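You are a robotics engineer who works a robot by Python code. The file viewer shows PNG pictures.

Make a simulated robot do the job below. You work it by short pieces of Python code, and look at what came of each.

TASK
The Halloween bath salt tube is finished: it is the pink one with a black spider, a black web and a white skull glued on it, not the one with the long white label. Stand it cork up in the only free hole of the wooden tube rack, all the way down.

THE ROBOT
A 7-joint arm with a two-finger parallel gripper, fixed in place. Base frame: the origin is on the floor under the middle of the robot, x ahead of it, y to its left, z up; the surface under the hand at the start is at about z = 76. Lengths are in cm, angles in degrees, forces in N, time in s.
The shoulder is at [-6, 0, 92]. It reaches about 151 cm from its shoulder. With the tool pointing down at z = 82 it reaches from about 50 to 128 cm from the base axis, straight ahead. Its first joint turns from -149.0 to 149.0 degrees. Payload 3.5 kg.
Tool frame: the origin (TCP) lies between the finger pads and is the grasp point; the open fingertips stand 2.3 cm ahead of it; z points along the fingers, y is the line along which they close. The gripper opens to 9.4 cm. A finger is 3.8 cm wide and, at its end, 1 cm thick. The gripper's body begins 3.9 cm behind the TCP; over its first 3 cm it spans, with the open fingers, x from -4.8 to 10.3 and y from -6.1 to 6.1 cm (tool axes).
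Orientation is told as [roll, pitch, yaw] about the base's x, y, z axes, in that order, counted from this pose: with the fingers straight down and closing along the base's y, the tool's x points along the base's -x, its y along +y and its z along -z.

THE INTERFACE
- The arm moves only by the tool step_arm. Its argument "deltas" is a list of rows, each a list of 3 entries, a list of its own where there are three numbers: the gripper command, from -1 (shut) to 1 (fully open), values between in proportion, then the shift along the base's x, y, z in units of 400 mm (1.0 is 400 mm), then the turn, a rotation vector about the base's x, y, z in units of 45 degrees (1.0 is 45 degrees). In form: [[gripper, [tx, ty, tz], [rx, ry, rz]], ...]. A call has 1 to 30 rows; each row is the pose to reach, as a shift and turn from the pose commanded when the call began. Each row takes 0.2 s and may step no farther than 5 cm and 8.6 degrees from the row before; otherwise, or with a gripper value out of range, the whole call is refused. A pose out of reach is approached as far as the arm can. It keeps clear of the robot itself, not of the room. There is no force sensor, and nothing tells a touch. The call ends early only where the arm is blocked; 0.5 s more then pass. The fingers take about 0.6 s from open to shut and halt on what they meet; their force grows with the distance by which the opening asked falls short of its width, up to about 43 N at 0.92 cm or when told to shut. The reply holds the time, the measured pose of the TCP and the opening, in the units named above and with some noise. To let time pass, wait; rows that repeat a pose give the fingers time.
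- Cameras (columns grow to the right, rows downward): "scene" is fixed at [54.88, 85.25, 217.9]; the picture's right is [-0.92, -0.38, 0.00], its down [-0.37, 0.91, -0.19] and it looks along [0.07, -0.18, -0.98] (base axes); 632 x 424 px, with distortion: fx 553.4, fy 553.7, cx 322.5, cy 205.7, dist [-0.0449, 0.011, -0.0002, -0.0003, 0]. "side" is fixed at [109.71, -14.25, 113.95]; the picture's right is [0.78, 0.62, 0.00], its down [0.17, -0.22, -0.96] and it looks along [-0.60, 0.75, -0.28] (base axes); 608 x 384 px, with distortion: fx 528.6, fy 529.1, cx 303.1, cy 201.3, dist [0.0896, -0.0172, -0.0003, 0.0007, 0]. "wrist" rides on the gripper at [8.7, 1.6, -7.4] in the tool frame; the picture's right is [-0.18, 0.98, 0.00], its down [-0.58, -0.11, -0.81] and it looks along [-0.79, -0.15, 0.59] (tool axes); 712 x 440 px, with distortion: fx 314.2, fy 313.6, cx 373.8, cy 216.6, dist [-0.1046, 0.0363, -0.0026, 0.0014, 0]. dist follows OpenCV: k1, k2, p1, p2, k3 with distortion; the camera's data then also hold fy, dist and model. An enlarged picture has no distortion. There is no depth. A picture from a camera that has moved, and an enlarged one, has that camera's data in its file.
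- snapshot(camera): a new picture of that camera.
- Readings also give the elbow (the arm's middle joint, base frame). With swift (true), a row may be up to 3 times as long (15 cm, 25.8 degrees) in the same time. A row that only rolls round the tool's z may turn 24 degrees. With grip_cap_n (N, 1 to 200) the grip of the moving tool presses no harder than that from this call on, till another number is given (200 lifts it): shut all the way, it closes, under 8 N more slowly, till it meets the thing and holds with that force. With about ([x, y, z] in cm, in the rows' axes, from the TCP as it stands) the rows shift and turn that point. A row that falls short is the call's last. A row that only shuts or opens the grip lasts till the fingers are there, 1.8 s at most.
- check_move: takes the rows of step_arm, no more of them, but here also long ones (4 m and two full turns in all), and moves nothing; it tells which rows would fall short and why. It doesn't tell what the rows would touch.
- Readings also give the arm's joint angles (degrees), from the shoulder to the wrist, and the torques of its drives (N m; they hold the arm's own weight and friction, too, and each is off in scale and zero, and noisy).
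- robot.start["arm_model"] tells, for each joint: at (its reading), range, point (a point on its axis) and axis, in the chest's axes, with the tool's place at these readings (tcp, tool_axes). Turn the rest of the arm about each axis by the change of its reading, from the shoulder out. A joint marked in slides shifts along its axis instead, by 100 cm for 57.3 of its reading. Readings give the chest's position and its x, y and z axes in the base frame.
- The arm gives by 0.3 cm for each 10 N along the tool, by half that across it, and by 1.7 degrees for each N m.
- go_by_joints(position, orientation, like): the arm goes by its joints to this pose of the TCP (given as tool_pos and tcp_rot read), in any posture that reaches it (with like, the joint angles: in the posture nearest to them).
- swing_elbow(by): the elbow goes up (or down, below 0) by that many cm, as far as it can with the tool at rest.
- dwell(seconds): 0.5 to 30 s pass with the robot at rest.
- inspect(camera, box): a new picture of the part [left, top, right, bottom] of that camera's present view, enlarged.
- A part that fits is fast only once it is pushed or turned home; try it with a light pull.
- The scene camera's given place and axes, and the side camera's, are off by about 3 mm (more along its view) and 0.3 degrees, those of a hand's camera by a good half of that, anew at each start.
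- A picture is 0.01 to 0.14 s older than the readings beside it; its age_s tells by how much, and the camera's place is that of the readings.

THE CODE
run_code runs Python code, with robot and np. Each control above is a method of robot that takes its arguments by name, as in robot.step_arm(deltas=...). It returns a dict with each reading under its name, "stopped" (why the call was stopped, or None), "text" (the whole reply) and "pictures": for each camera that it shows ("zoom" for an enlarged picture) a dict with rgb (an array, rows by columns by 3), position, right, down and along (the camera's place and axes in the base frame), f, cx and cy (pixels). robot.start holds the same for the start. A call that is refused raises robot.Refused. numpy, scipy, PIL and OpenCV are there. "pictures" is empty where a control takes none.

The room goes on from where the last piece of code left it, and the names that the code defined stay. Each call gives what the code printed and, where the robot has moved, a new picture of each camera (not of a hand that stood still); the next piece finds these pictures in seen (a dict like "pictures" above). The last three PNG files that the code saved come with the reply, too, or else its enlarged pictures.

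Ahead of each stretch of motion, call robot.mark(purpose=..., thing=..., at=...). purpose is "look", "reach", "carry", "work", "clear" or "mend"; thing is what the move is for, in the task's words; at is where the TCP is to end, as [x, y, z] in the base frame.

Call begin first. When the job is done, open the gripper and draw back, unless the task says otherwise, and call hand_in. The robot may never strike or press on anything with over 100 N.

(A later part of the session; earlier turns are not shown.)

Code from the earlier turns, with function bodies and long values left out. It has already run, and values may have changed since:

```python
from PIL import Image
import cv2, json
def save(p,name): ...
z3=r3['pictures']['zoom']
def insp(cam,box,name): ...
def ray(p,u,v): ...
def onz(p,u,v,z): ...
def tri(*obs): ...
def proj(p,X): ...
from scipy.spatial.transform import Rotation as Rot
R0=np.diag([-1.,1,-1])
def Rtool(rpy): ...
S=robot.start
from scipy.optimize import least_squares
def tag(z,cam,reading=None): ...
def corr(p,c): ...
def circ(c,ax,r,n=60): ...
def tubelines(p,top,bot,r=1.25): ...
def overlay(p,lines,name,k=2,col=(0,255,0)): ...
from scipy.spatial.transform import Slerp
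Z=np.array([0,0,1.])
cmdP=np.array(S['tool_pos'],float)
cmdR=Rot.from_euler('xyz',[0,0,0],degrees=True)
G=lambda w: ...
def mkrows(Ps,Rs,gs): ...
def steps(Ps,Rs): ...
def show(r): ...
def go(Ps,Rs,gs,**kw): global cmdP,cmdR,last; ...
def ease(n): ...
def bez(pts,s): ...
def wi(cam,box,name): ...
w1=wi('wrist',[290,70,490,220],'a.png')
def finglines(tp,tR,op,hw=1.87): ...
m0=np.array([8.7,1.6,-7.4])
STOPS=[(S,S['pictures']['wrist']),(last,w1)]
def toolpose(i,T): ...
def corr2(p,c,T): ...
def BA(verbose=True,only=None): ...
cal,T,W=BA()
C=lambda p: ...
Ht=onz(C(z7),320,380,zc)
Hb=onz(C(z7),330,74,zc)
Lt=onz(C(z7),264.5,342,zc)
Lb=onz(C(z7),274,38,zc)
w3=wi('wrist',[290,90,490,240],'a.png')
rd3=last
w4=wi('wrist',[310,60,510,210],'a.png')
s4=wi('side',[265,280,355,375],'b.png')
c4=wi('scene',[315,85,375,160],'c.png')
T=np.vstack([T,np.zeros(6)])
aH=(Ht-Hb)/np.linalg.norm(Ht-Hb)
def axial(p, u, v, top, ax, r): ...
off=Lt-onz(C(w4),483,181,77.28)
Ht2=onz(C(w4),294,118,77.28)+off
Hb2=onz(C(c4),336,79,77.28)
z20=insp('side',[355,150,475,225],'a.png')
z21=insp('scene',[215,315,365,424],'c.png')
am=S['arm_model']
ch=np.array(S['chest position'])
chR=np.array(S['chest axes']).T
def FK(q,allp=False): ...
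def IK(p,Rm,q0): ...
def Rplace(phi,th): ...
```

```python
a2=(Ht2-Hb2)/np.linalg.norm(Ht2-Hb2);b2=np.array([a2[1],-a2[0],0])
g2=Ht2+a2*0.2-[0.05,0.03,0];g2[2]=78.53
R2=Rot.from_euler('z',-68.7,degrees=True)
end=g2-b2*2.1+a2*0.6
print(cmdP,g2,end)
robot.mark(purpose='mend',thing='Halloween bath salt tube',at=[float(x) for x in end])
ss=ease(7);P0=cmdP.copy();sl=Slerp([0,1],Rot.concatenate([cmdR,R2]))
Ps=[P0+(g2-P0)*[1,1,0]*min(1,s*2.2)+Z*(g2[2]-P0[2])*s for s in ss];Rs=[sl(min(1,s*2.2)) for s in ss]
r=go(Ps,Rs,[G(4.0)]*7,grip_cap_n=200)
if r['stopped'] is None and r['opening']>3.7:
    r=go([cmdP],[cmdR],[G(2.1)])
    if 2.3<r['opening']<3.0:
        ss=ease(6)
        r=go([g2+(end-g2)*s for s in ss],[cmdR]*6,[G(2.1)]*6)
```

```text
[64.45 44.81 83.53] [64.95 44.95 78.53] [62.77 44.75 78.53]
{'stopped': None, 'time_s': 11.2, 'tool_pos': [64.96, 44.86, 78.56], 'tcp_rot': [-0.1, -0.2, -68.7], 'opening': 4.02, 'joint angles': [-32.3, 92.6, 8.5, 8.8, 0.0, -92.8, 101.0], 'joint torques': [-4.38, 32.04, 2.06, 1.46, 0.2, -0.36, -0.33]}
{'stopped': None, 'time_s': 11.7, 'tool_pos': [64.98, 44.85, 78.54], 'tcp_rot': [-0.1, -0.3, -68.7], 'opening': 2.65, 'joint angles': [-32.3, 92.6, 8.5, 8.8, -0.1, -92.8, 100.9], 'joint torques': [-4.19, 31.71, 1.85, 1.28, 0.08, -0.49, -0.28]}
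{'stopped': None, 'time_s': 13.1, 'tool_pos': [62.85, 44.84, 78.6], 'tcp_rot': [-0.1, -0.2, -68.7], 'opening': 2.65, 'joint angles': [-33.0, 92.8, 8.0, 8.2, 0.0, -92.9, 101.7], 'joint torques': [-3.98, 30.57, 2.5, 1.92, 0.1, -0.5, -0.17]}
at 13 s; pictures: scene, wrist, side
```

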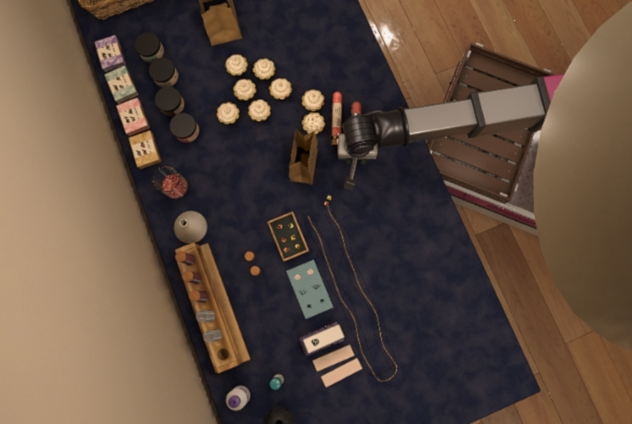

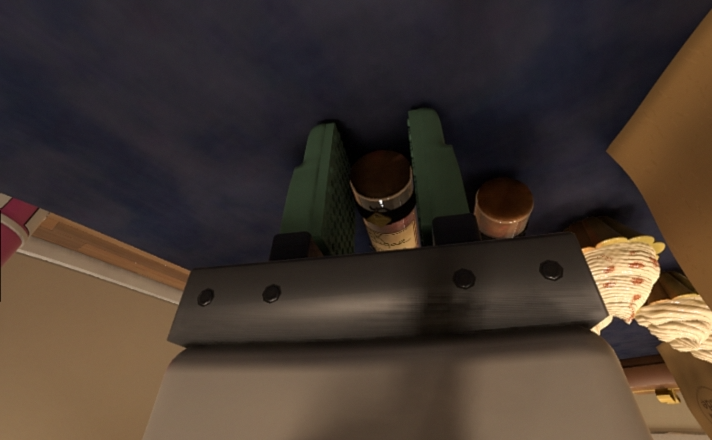

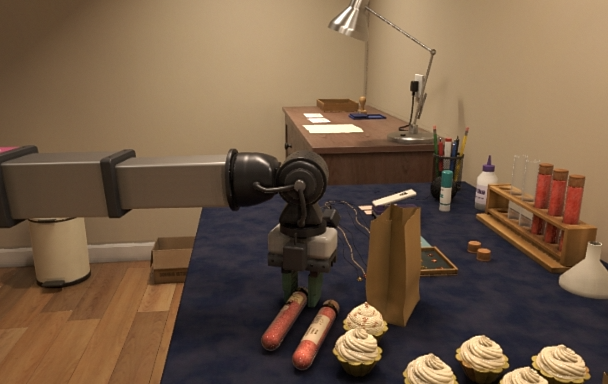

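```python
rd5=last
w5=wi('wrist',[310,100,540,260],'a.png');s5=wi('side',[250,265,350,375],'b.png');c5=wi('scene',[315,85,375,160],'c.png')
STOPS.append((rd5,w5));w5['stop']=3
T=np.vstack([T,np.zeros(6)]);T[3,:3]=0.5*((w5['position']-Rtool(rd5['tcp_rot'])@m0)-np.array(rd5['tool_pos']));print(T[3])
Ht3=Ht2+(end-g2);Hb3=Hb2+(end-g2);tp,tR=toolpose(3,T);print(tp,cmdP,Ht3,Hb3)
for z,n in((w5,'a2.png'),(s5,'b2.png'),(c5,'c2.png')):
    overlay(C(z),tubelines(C(z),Ht3,Hb3)+tubelines(C(z),Lt,Lb)+finglines(tp,tR,2.75,1.85),n)
```

```text
[ 0.07 -0.12  0.14  0.    0.    0.  ]
[62.92 44.72 78.74] [62.77 44.75 78.53] [62.9  44.59 77.28] [68.4  30.43 77.28]
at 13 s; pictures: a2.png, b2.png, c2.png
```

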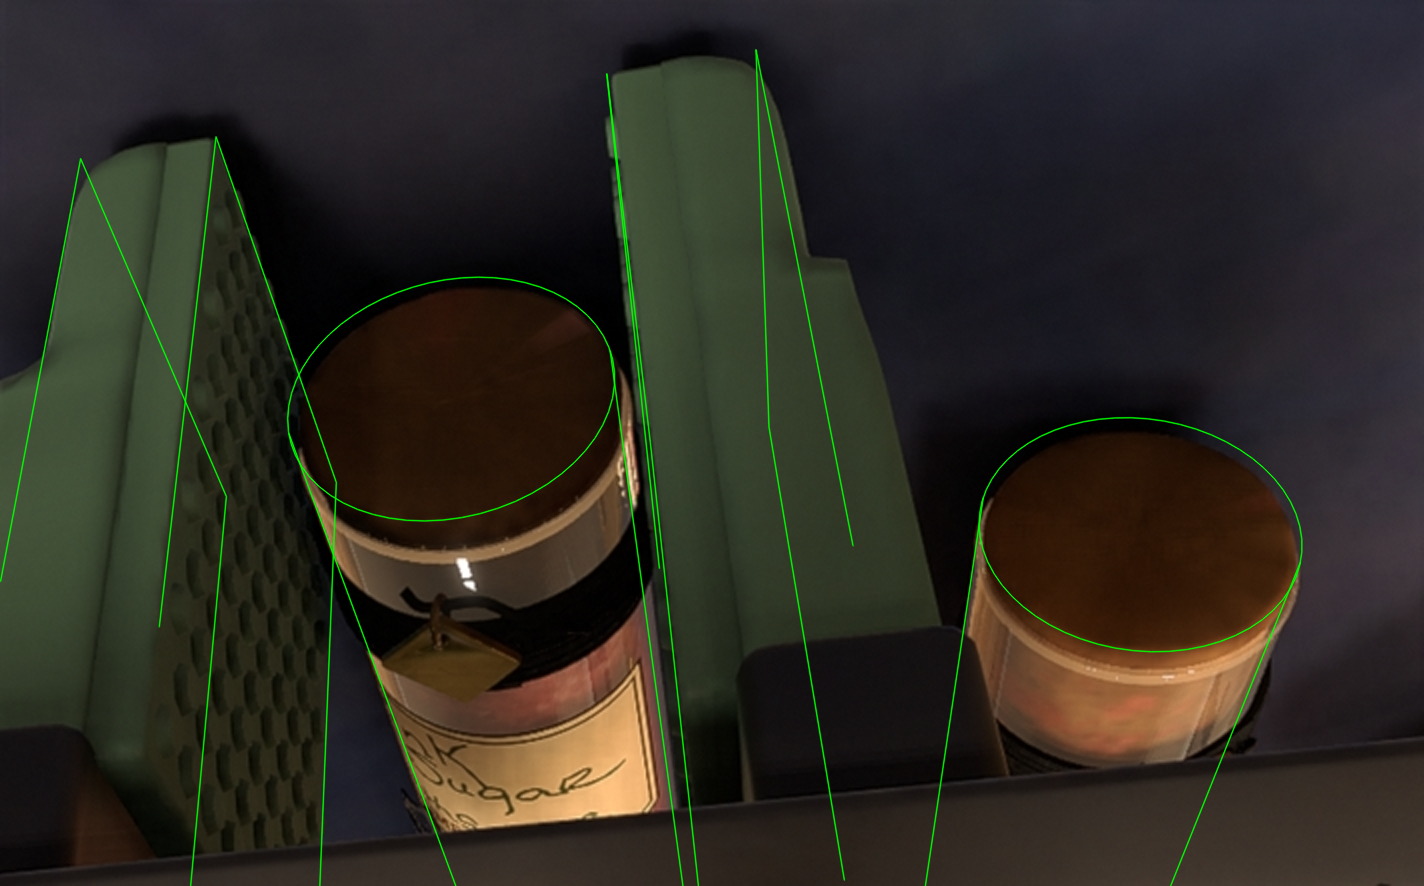

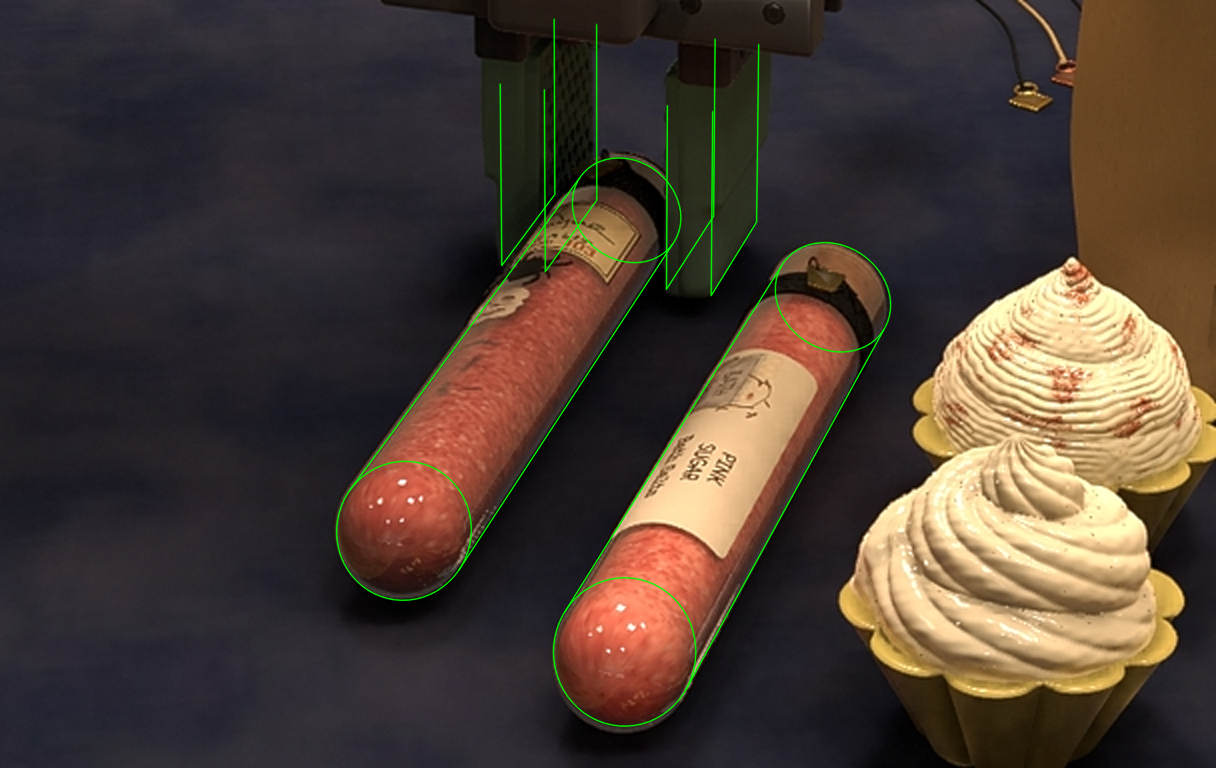

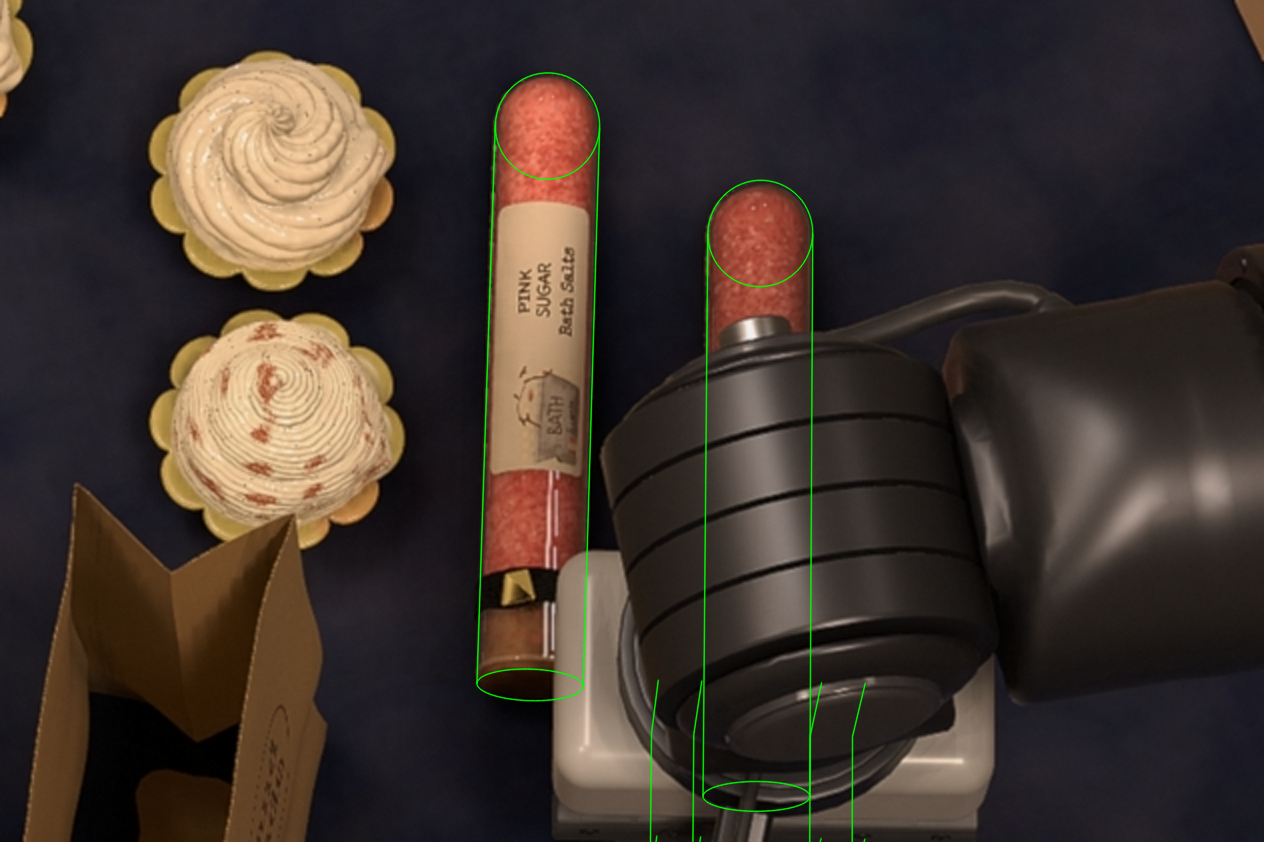

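```python
TH=12
xg=a2*np.cos(np.radians(TH))-Z*np.sin(np.radians(TH));zg=-a2*np.sin(np.radians(TH))-Z*np.cos(np.radians(TH))
Rg=Rot.from_matrix(np.array([xg,np.cross(zg,xg),zg]).T@R0)
P0=cmdP.copy();g3=P0-a2*4.15;g3[2]=78.87
robot.mark(purpose='reach',thing='Halloween bath salt tube',at=[float(x) for x in g3])
sl=Slerp([0,1],Rot.concatenate([cmdR,Rg]));ss=ease(7)
Ps=[P0]+[P0+(g3-P0)*s+Z*0.25*np.sin(np.pi*s) for s in ss];Rs=[cmdR]+[sl(s) for s in ss]
print(steps(Ps,Rs),g3)
r=go(Ps,Rs,[G(4.1)]*8)
if r['stopped'] is None:
    r=go([cmdP],[cmdR],[-1])
rd6=last
w6=wi('wrist',[280,60,510,260],'a.png');s6=wi('side',[245,265,345,375],'b.png')
```

```text
(np.float64(0.8861954008582065), np.float64(2.5539686498102117)) [64.28 40.88 78.87]
{'stopped': None, 'time_s': 15.4, 'tool_pos': [64.23, 40.97, 78.96], 'tcp_rot': [0.0, -11.9, -68.7], 'opening': 4.16, 'joint angles': [-32.7, 92.8, 7.9, 8.2, -11.8, -95.1, 100.6], 'joint torques': [-4.2, 29.57, 0.61, 1.14, 0.04, -0.42, -0.37]}
{'stopped': None, 'time_s': 16.2, 'tool_pos': [64.27, 40.92, 78.92], 'tcp_rot': [0.0, -12.2, -68.8], 'opening': 2.42, 'joint angles': [-32.7, 92.8, 7.9, 8.2, -11.9, -95.1, 100.6], 'joint torques': [-4.19, 30.9, 1.21, 1.77, -0.03, -0.44, -0.21]}
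at 16 s; pictures: scene, wrist, side, a.png, b.png
```

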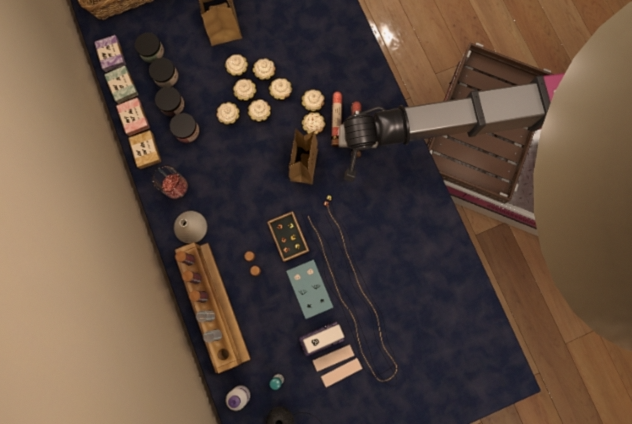

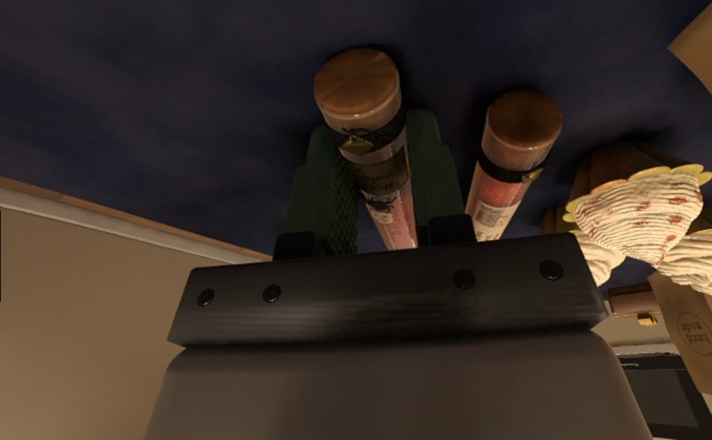

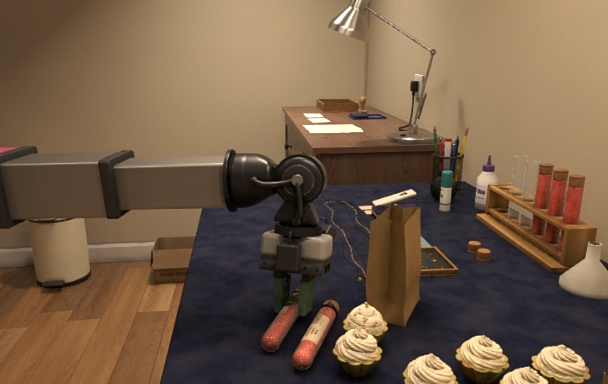

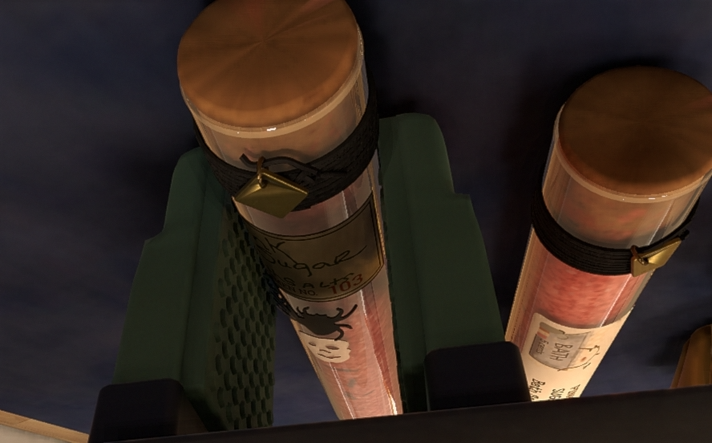

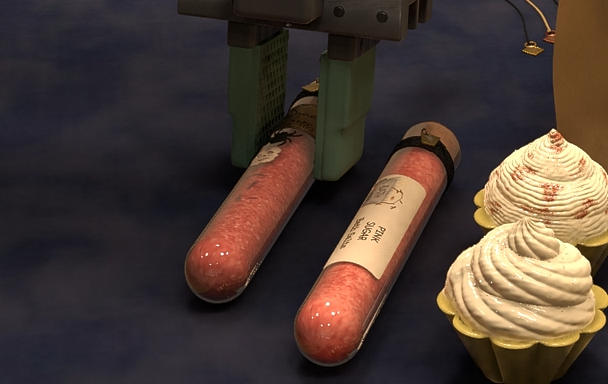

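```python
robot.mark(purpose='carry',thing='Halloween bath salt tube',at=[72.2,102.5,88.5])
ss=ease(5);P0=cmdP.copy()
r=go([P0+Z*4*s-b2*0.5*s for s in ss],[cmdR]*5,[-1]*5)
rd7=last
w7=wi('wrist',[280,60,510,260],'a.png');s7=wi('side',[240,235,340,355],'b.png')
```

```text
{'stopped': None, 'time_s': 17.6, 'tool_pos': [64.0, 40.96, 83.05], 'tcp_rot': [0.0, -12.1, -68.8], 'opening': 2.42, 'joint angles': [-32.7, 95.6, 7.9, 8.2, -11.9, -97.8, 100.1], 'joint torques': [-4.31, 29.72, 4.41, 3.24, -0.09, -0.57, -0.13]}
at 18 s; pictures: scene, wrist, side, a.png, b.png
```

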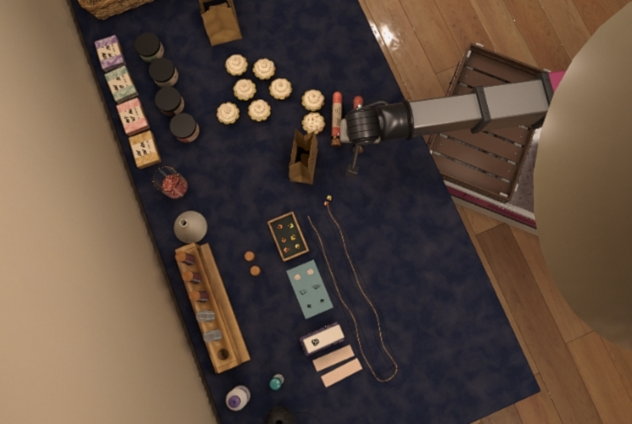

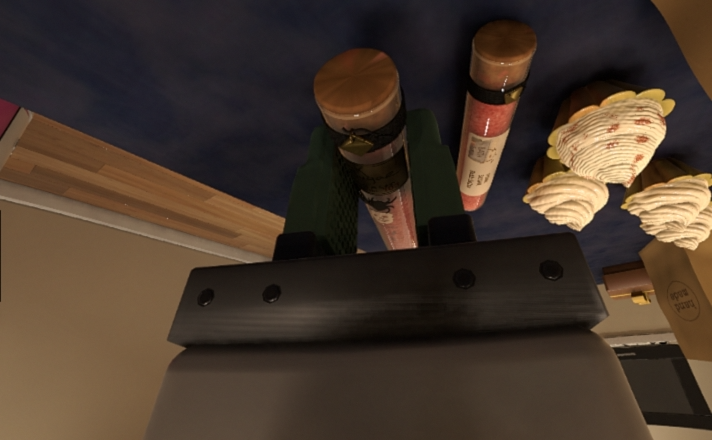

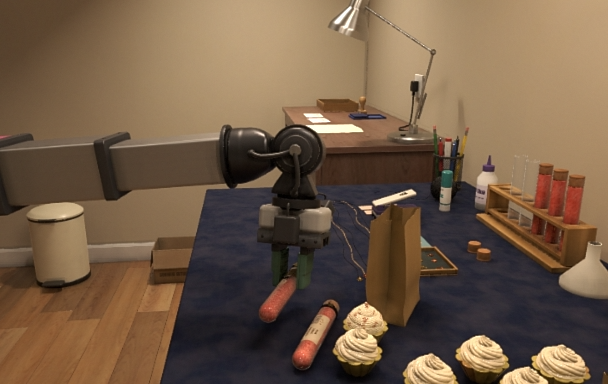

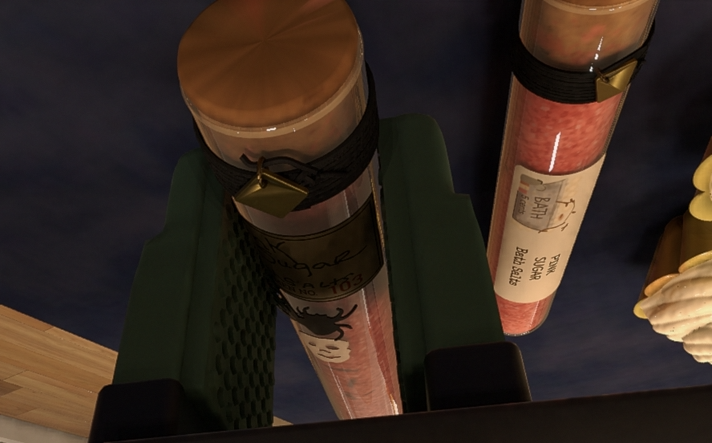

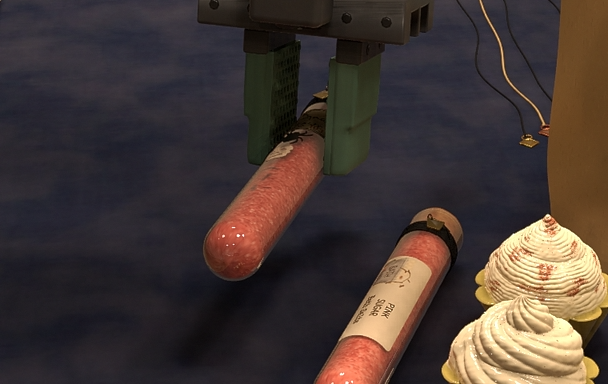

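```python
PHI=28;THP=12.6
Rp=Rplace(PHI,THP);h=np.array([np.cos(np.radians(PHI)),np.sin(np.radians(PHI)),0])
topT=Rp.T@(Z*3.95+h*1.55);botT=Rp.T@(Z*(3.95-15.25)+h*1.55);print(topT,botT)
P1=W['hole']*[1,1,0]-h*1.55+Z*97.0
q0,_=IK(cmdP,cmdR.as_matrix()@R0,last['joint angles']);q1,_=IK(P1,Rp,[-56,94,17,17,120,33,60]);print(q0,q1,P1)
def posIK(p,w,qg):
    f=lambda x:FK([x[0],x[1],x[2],x[2]+.25,*w])[0]-p
    x=least_squares(f,qg[:3]).x;return np.array([x[0],x[1],x[2],x[2]+.25,*w])
N=27;t=np.arange(1,N+1)/N
def trap(t,al=.2):
    v=np.minimum(1,np.minimum(t/al,(1-t)/al));return v
tt=np.linspace(0,1,2001);cs=np.cumsum(trap(tt,.22));cs=(cs-cs[0])/(cs[-1]-cs[0]);ss=np.interp(t,tt,cs)
ctrl=[cmdP,cmdP+[-4,6,15],np.array([56,80,101.]),P1+[-8,-8,2],P1]
Ps=[];Rs=[];Q=[];q=q0
for s in ss:
    p=bez(ctrl,s);q=posIK(p,q0[4:]+(q1[4:]-q0[4:])*s,q);Q.append(q);Ps.append(p);Rs.append(Rot.from_matrix(FK(q)[1]@R0))
print(steps(Ps,Rs))
for p,Rr,q in zip(Ps,Rs,Q):
    m=Rr.as_matrix()@R0;print(p,'bot',p+m@botT,'cam',p+m@[10.3,1.6,-6],'wr',p+m@[0,0,-17.2],q[[0,4,5,6]].round(0))
print(robot.check_move(deltas=mkrows(Ps,Rs,[-1]*N))['text'])
```

```text
[4.19 0.   0.65] [-10.69   0.     3.98]
[-32.74  95.45   7.82   8.07 -11.87 -97.71 100.14] [-56.18  94.44  17.13  17.38 121.63  32.78  60.44] [ 72.26 102.52  97.  ]
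(np.float64(3.955010865954392), np.float64(9.31774016269586))
[63.75 40.8  83.11] bot [67.9  30.33 81.31] cam [61.06 51.86 86.99] wr [62.35 43.88 99.98] [-33. -11. -97. 100.]
[63.55 41.13 83.82] bot [67.89 30.81 81.64] cam [60.64 51.98 88.11] wr [ 61.85  43.47 100.77] [-33. -10. -96.  99.]
[63.24 41.77 84.95] bot [67.89 31.73 82.17] cam [59.94 52.22 89.91] wr [ 61.05  42.87 101.97] [-33.  -7. -93.  99.]
[62.8  42.87 86.43] bot [67.9  33.3  82.89] cam [58.96 52.67 92.24] wr [ 60.01  42.25 103.39] [-33.  -3. -89.  98.]
[62.26 44.57 88.19] bot [67.93 35.71 83.78] cam [57.76 53.44 94.94] wr [ 58.81  41.8  104.81] [-33.   2. -85.  96.]
[61.66 47.04 90.12] bot [67.96 39.16 84.81] cam [56.4  54.65 97.81] wr [ 57.59  41.77 105.98] [-33.   7. -79.  94.]
[61.09 50.1  91.94] bot [67.98 43.37 85.84] cam [ 55.15  56.25 100.4 ] wr [ 56.59  42.35 106.62] [-34.  14. -73.  93.]
[60.62 53.48 93.51] bot [67.98 47.93 86.79] cam [ 54.16  58.14 102.52] wr [ 55.9   43.54 106.73] [-35.  20. -66.  91.]
[60.27 57.09 94.84] bot [67.95 52.7  87.64] cam [ 53.45  60.3  104.21] wr [ 55.47  45.3  106.4 ] [-36.  26. -60.  89.]
[60.06 60.86 95.95] bot [67.93 57.57 88.37] cam [ 53.03  62.69 105.53] wr [ 55.23  47.55 105.72] [-38.  33. -54.  87.]
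[60.   64.71 96.86] bot [67.94 62.43 88.99] cam [ 52.88  65.29 106.54] wr [ 55.1   50.25 104.79] [-39.  39. -48.  85.]
[60.09 68.57 97.58] bot [67.99 67.19 89.47] cam [ 52.98  68.05 107.27] wr [ 55.02  53.31 103.68] [-41.  45. -42.  83.]
[60.34 72.4  98.12] bot [68.13 71.77 89.82] cam [ 53.31  70.93 107.78] wr [ 54.95  56.66 102.5 ] [-43.  52. -36.  81.]
[60.75 76.14 98.51] bot [68.36 76.12 90.01] cam [ 53.86  73.89 108.11] wr [ 54.85  60.22 101.3 ] [-45.  58. -29.  79.]
[61.33 79.74 98.76] bot [68.69 80.2  90.06] cam [ 54.59  76.89 108.31] wr [ 54.72  63.92 100.19] [-46.  64. -23.  77.]
[62.06 83.17 98.88] bot [69.12 83.98 89.96] cam [ 55.51  79.87 108.41] wr [54.57 67.69 99.21] [-48.  71. -17.  76.]
[62.95 86.4  98.89] bot [69.64 87.44 89.71] cam [ 56.62  82.81 108.46] wr [54.42 71.47 98.43] [-50.  77. -11.  74.]
[63.97 89.41 98.8 ] bot [70.23 90.58 89.33] cam [ 57.91  85.65 108.48] wr [54.32 75.2  97.89] [-51.  83.  -5.  72.]
[65.13 92.19 98.62] bot [70.86 93.39 88.84] cam [ 59.39  88.37 108.48] wr [54.31 78.85 97.64] [-53.  90.   2.  70.]
[66.4  94.72 98.38] bot [71.51 95.89 88.25] cam [ 61.07  90.94 108.48] wr [54.45 82.37 97.68] [-54.  96.   8.  68.]
[67.77 97.   98.09] bot [72.14 98.1  87.61] cam [ 62.95  93.33 108.48] wr [54.78 85.72 98.02] [-55. 102.  14.  66.]
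[69.1  98.9  97.78] bot [72.68 99.9  86.99] cam [ 64.88  95.38 108.47] wr [55.31 88.66 98.6 ] [-55. 108.  20.  64.]
[ 70.23 100.31  97.5 ] bot [ 73.07 101.21  86.5 ] cam [ 66.57  96.93 108.45] wr [55.92 90.93 99.25] [-56. 113.  24.  63.]
[ 71.11 101.32  97.29] bot [ 73.34 102.15  86.13] cam [ 67.96  98.06 108.42] wr [56.51 92.6  99.86] [-56. 117.  28.  62.]
[ 71.75 102.    97.13] bot [ 73.51 102.77  85.88] cam [ 68.99  98.83 108.39] wr [ 57.01  93.75 100.34] [-56. 120.  31.  61.]
[ 72.13 102.39  97.03] bot [ 73.6  103.13  85.74] cam [ 69.62  99.27 108.37] wr [ 57.33  94.42 100.65] [-56. 121.  32.  61.]
[ 72.26 102.52  97.  ] bot [ 73.63 103.25  85.7 ] cam [ 69.83  99.41 108.36] wr [ 57.44  94.64 100.75] [-56. 122.  33.  60.]
every row is in reach
at 18 s; pictures: scene, wrist, side
```

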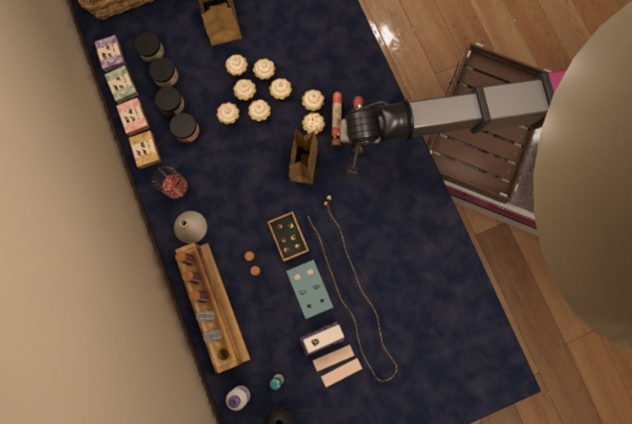

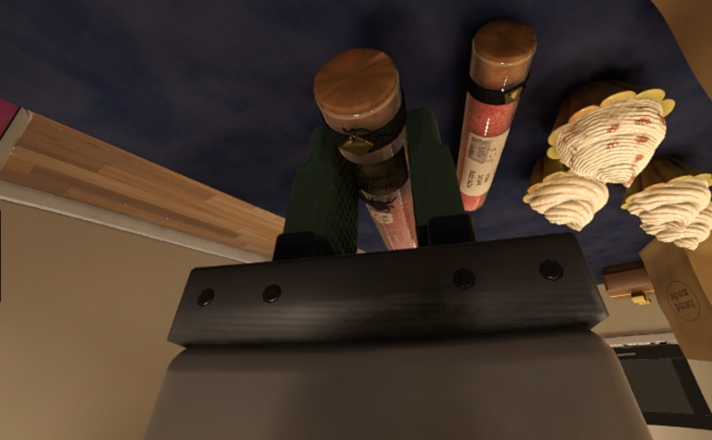

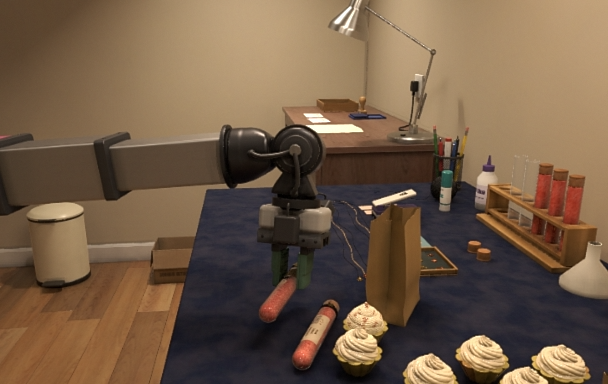

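```python
N=30;t=np.arange(1,N+1)/N
def prof(t,al,be):
    tt=np.linspace(0,1,2001);v=np.minimum(1,np.minimum(tt/al,(1-tt)/be));cs=np.cumsum(v);cs=(cs-cs[0])/(cs[-1]-cs[0]);return np.interp(t,tt,cs)
sp=prof(t,.15,.3);so=prof(t,.12,.25)
ctrl=[cmdP,cmdP+[-13,3,15],np.array([50,76,101.]),P1+[-10,-10,2],P1]
Ps=[];Rs=[];Q=[];q=q0
for s,s2 in zip(sp,so):
    p=bez(ctrl,s);q=posIK(p,q0[4:]+(q1[4:]-q0[4:])*s2,q);Q.append(q);Ps.append(p);Rs.append(Rot.from_matrix(FK(q)[1]@R0))
print(steps(Ps,Rs))
for p,Rr,q in zip(Ps,Rs,Q):
    m=Rr.as_matrix()@R0;print(p,'bot',p+m@botT,'wr',p+m@[0,0,-17.2],q[[0,2,4,5,6]].round(0))
ck=robot.check_move(deltas=mkrows(Ps,Rs,[-1]*N));print({k:v for k,v in ck.items() if k!='pictures'})
```

```text
(np.float64(3.5224050080500797), np.float64(8.771272081405526))
[63.56 40.76 83.16] bot [67.74 30.31 81.31] wr [ 62.12  43.74 100.04] [-33.   8. -11. -97. 100.]
[62.84 40.99 84.  ] bot [67.28 30.76 81.62] wr [ 60.99  42.93 100.99] [-33.   7.  -9. -95.  99.]
[61.7  41.53 85.33] bot [66.59 31.74 82.14] wr [ 59.22  41.72 102.35] [-33.   7.  -5. -91.  98.]
[60.25 42.58 87.07] bot [65.75 33.5  82.88] wr [ 57.    40.42 103.82] [-33.   6.   0. -86.  97.]
[58.68 44.31 89.03] bot [64.81 36.14 83.96] wr [ 54.74  39.74 105.14] [-33.   6.   6. -81.  95.]
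[57.32 46.51 90.82] bot [64.04 39.34 85.03] wr [ 52.92  39.68 105.98] [-34.   5.  11. -75.  93.]
[56.23 49.07 92.39] bot [63.44 42.95 86.02] wr [ 51.57  40.19 106.37] [-35.   5.  17. -70.  92.]
[55.41 51.92 93.76] bot [63.   46.85 86.91] wr [ 50.65  41.24 106.38] [-36.   5.  22. -65.  90.]
[54.85 55.   94.94] bot [62.69 50.96 87.71] wr [ 50.08  42.78 106.07] [-37.   5.  27. -59.  88.]
[54.53 58.25 95.94] bot [62.52 55.18 88.41] wr [ 49.8   44.76 105.51] [-39.   5.  33. -54.  87.]
[54.46 61.62 96.77] bot [62.5  59.43 88.98] wr [ 49.74  47.13 104.76] [-40.   6.  38. -49.  85.]
[54.63 65.06 97.45] bot [62.63 63.66 89.45] wr [ 49.84  49.83 103.86] [-42.   6.  44. -43.  84.]
[55.01 68.52 97.98] bot [62.92 67.81 89.79] wr [ 50.03  52.8  102.88] [-43.   7.  49. -38.  82.]
[55.61 71.96 98.38] bot [63.37 71.83 90.02] wr [ 50.28  55.98 101.87] [-45.   7.  55. -33.  80.]
[56.41 75.35 98.66] bot [63.97 75.69 90.12] wr [ 50.57  59.32 100.88] [-46.   8.  60. -27.  79.]
[57.39 78.66 98.82] bot [64.71 79.35 90.1 ] wr [50.89 62.77 99.95] [-48.   9.  66. -22.  77.]
[58.54 81.85 98.89] bot [65.58 82.81 89.97] wr [51.23 66.28 99.12] [-49.  10.  71. -17.  75.]
[59.84 84.91 98.87] bot [66.56 86.05 89.73] wr [51.61 69.82 98.44] [-50.  10.  77. -11.  74.]
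[61.27 87.82 98.78] bot [67.62 89.05 89.38] wr [52.04 73.34 97.92] [-52.  11.  82.  -6.  72.]
[62.81 90.57 98.61] bot [68.73 91.83 88.95] wr [52.54 76.81 97.61] [-53.  12.  88.  -1.  71.]
[64.44 93.14 98.4 ] bot [69.86 94.37 88.43] wr [53.14 80.21 97.51] [-54.  13.  93.   5.  69.]
[66.05 95.4  98.15] bot [70.89 96.57 87.88] wr [53.76 83.38 97.65] [-54.  14.  98.  10.  67.]
[67.5  97.26 97.9 ] bot [71.68 98.35 87.35] wr [54.34 86.19 98.03] [-55.  15. 104.  15.  66.]
[68.77 98.78 97.67] bot [72.3  99.78 86.87] wr [54.96 88.56 98.55] [-55.  15. 109.  20.  64.]
[69.84 99.99 97.47] bot [ 72.77 100.91  86.49] wr [55.6  90.49 99.11] [-56.  16. 113.  24.  63.]
[ 70.72 100.94  97.3 ] bot [ 73.12 101.79  86.18] wr [56.19 92.03 99.65] [-56.  16. 116.  27.  62.]
[ 71.4  101.65  97.17] bot [ 73.36 102.44  85.96] wr [ 56.71  93.19 100.11] [-56.  17. 118.  30.  61.]
[ 71.88 102.14  97.08] bot [ 73.51 102.9   85.81] wr [ 57.11  94.01 100.46] [-56.  17. 120.  31.  61.]
[ 72.17 102.43  97.02] bot [ 73.6  103.16  85.73] wr [ 57.36  94.48 100.68] [-56.  17. 121.  32.  61.]
[ 72.26 102.52  97.  ] bot [ 73.63 103.25  85.7 ] wr [ 57.44  94.64 100.75] [-56.  17. 122.  33.  60.]
{'stopped': None, 'text': 'every row is in reach', 'every row is in reach': ''}
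at 18 s; pictures: scene, wrist, side
```

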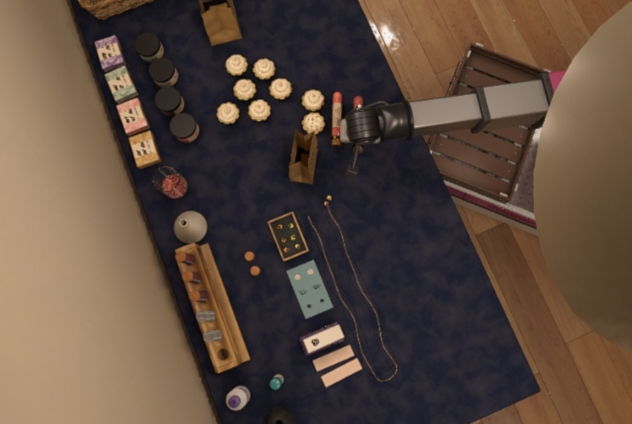

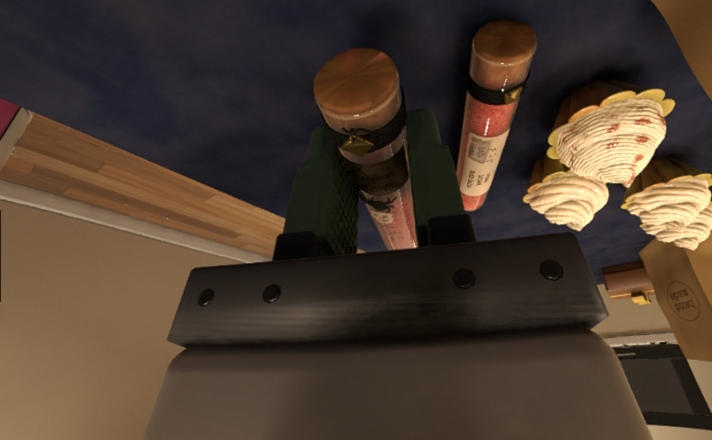

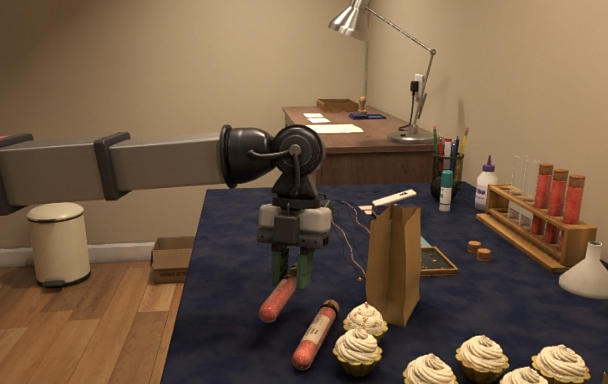

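```python
def build(so):
    Ps=[];Rs=[];q=q0
    for s,s2 in zip(sp,so):
        p=bez(ctrl,s);q=posIK(p,q0[4:]+(q1[4:]-q0[4:])*s2,q);Ps.append(p);Rs.append(Rot.from_matrix(FK(q)[1]@R0))
    return Ps,Rs
goal=prof(t,.1,.2);so=goal.copy()
for it in range(3):
    Ps,Rs=build(so);RR=[cmdR]+Rs
    rv=np.array([(R*cmdR.inv()).as_rotvec(degrees=True) for R in RR]);d=np.linalg.norm(np.diff(rv,axis=0),axis=1)
    cum=np.r_[0,np.cumsum(d)];so=np.interp(goal,cum/cum[-1],np.r_[0,so])
Ps,Rs=build(so);rv=np.array([(R*cmdR.inv()).as_rotvec(degrees=True) for R in [cmdR]+Rs]);dm=np.linalg.norm(np.diff(rv,axis=0),axis=1).max()
print(steps(Ps,Rs),dm)
bots=np.array([p+(R.as_matrix()@R0)@botT for p,R in zip(Ps,Rs)]);print(bots[::3])
ck=robot.check_move(deltas=mkrows(Ps,Rs,[-1]*N))['text'];print(ck)
if 'every row is in reach' in ck and dm<8.55:
    r=go(Ps,Rs,[-1]*N)
```

```text
(np.float64(3.5224050080500797), np.float64(6.89303734965796)) 6.89310754267184
[[ 67.73  30.3   81.33]
 [ 65.63  33.28  83.23]
 [ 63.27  42.12  86.7 ]
 [ 62.54  54.22  88.89]
 [ 63.09  67.22  90.03]
 [ 64.89  79.16  90.24]
 [ 67.79  89.03  89.5 ]
 [ 71.12  96.59  88.  ]
 [ 72.95 100.92  86.54]
 [ 73.54 102.9   85.82]]
every row is in reach
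{'stopped': None, 'time_s': 24.6, 'tool_pos': [72.3, 102.58, 97.35], 'tcp_rot': [0.4, 77.4, -151.4], 'opening': 2.42, 'joint angles': [-56.1, 94.7, 17.1, 17.3, 122.2, 32.7, 59.8], 'joint torques': [-3.29, 45.5, 2.83, 2.17, -0.35, -1.07, -0.31]}
at 25 s; pictures: scene, wrist, side
```

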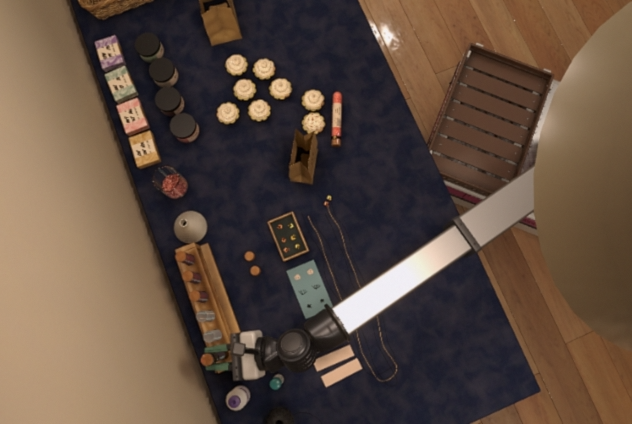

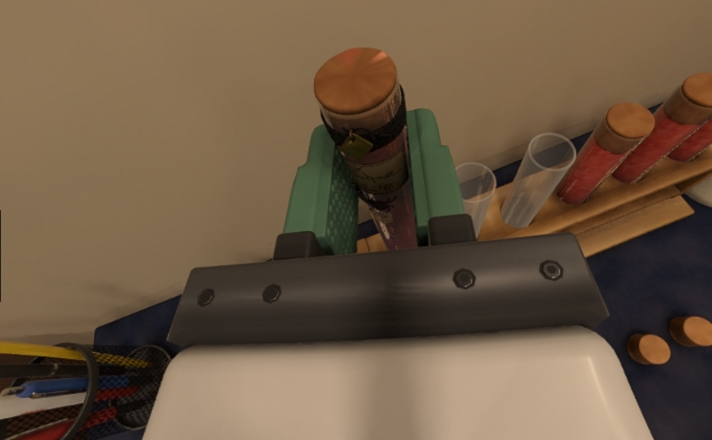

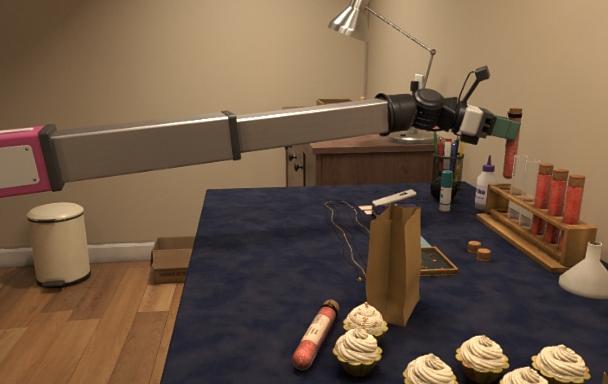

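```python
rd8=last
s8=wi('side',[470,100,560,225],'a.png');c8=wi('scene',[185,320,265,390],'b.png');w8=wi('wrist',[290,40,600,280],'c.png')
STOPS.append((rd8,w8));w8['stop']=4
T=np.vstack([T,np.zeros(6)]);T[4,:3]=0.5*((w8['position']-Rtool(rd8['tcp_rot'])@m0)-np.array(rd8['tool_pos']));tp,tR=toolpose(4,T);print(T[4],tp,cmdP)
print(tp+tR@topT,tp+tR@botT)
s8b=wi('side',[485,155,545,219],'d.png')
for z,n in((s8,'a2.png'),(c8,'b2.png'),(w8,'c2.png')):
    overlay(C(z),tubelines(C(z),tp+tR@topT,tp+tR@botT)+[circ(W['hole'],Z,1.39)]+finglines(tp,tR,2.52,1.85),n)
```

```text
[-0.07 -0.08 -0.02  0.    0.    0.  ] [ 72.23 102.5   97.33] [ 72.26 102.52  97.  ]
[ 73.59 103.23 101.28] [ 73.61 103.21  86.03]
at 25 s; pictures: a2.png, b2.png, c2.png
```

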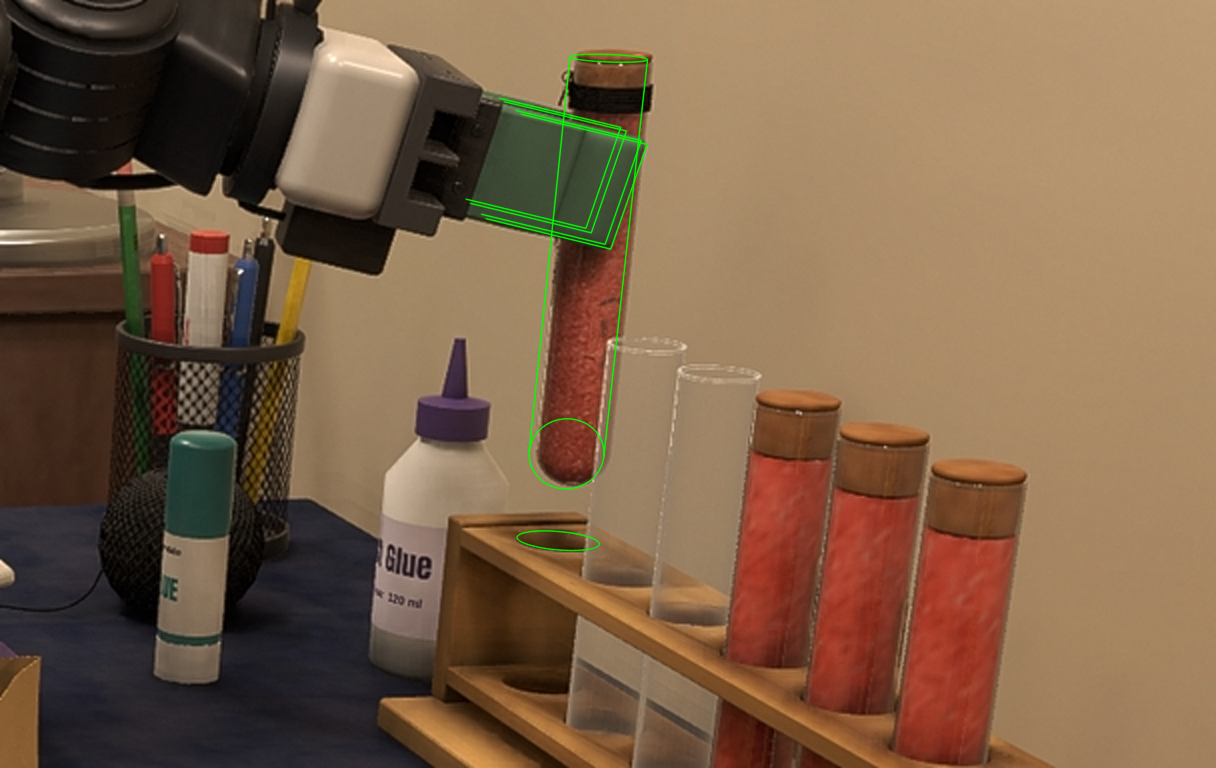

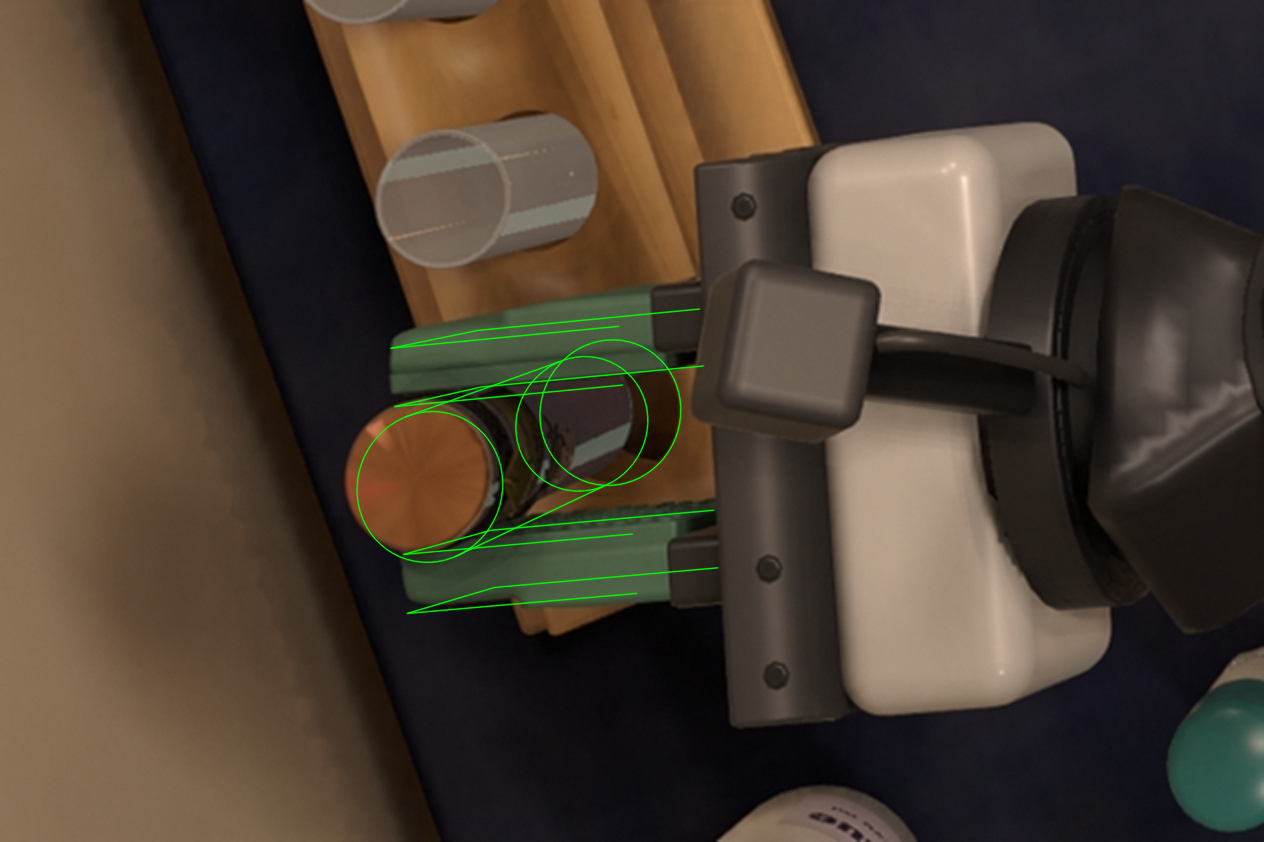

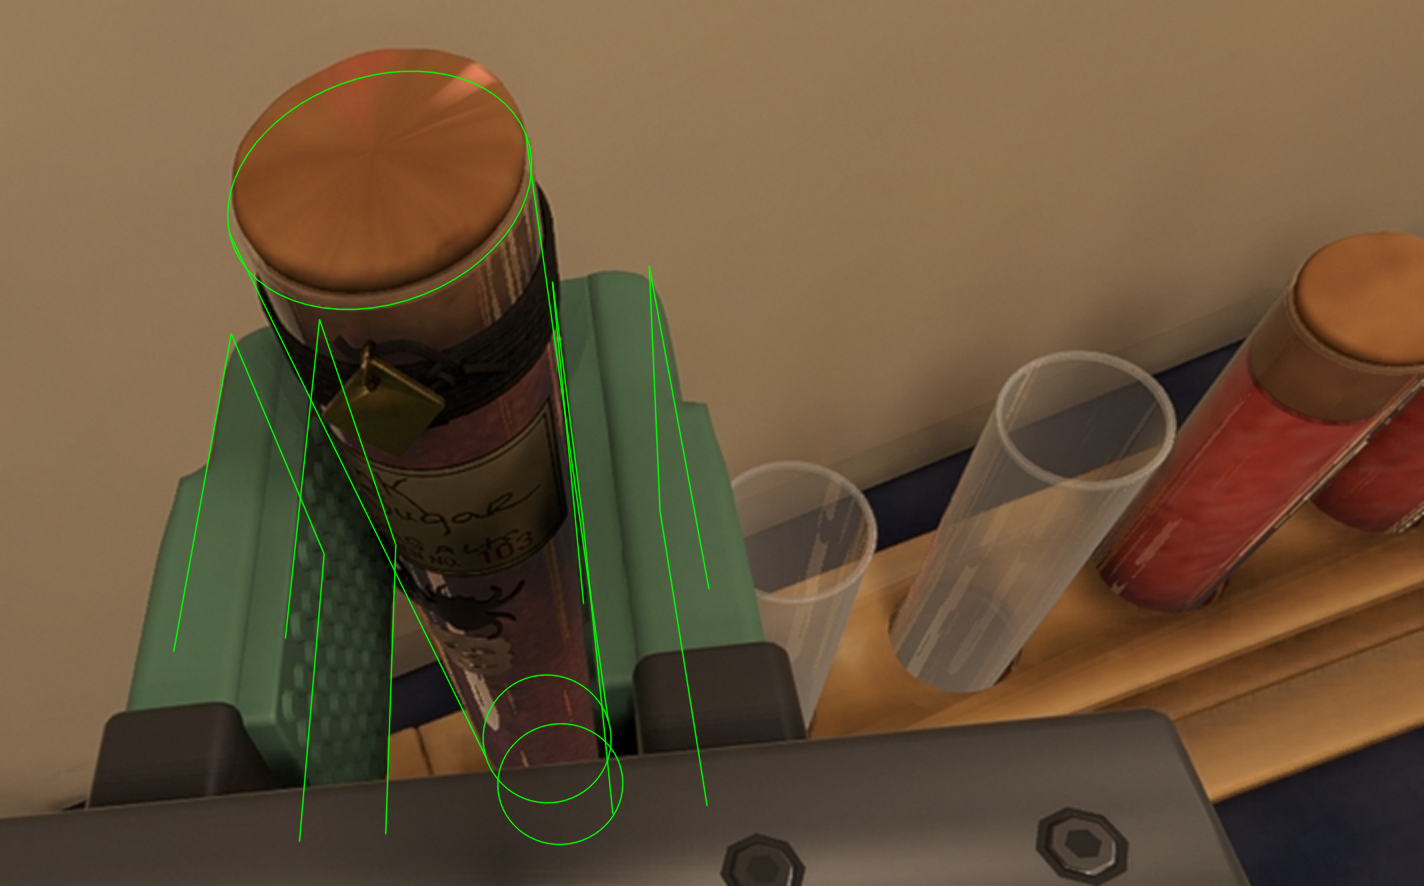

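```python
s9=wi('side',[484,160,548,224],'a.png');c9=wi('scene',[195,335,255,375],'b.png');w9=wi('wrist',[440,60,712,380],'c.png');w9['stop']=4
s10=wi('side',[484,100,548,164],'d.png')
def big(z,n,k=2):
    im=cv2.resize(z['rgb'],None,fx=k,fy=k,interpolation=cv2.INTER_CUBIC);im=(255*(im/255.)**0.7).astype(np.uint8);Image.fromarray(im).save(n)
big(s9,'a2.png');big(c9,'b2.png');big(w9,'c2.png')
```

```text
at 25 s; pictures: a2.png, b2.png, c2.png
```

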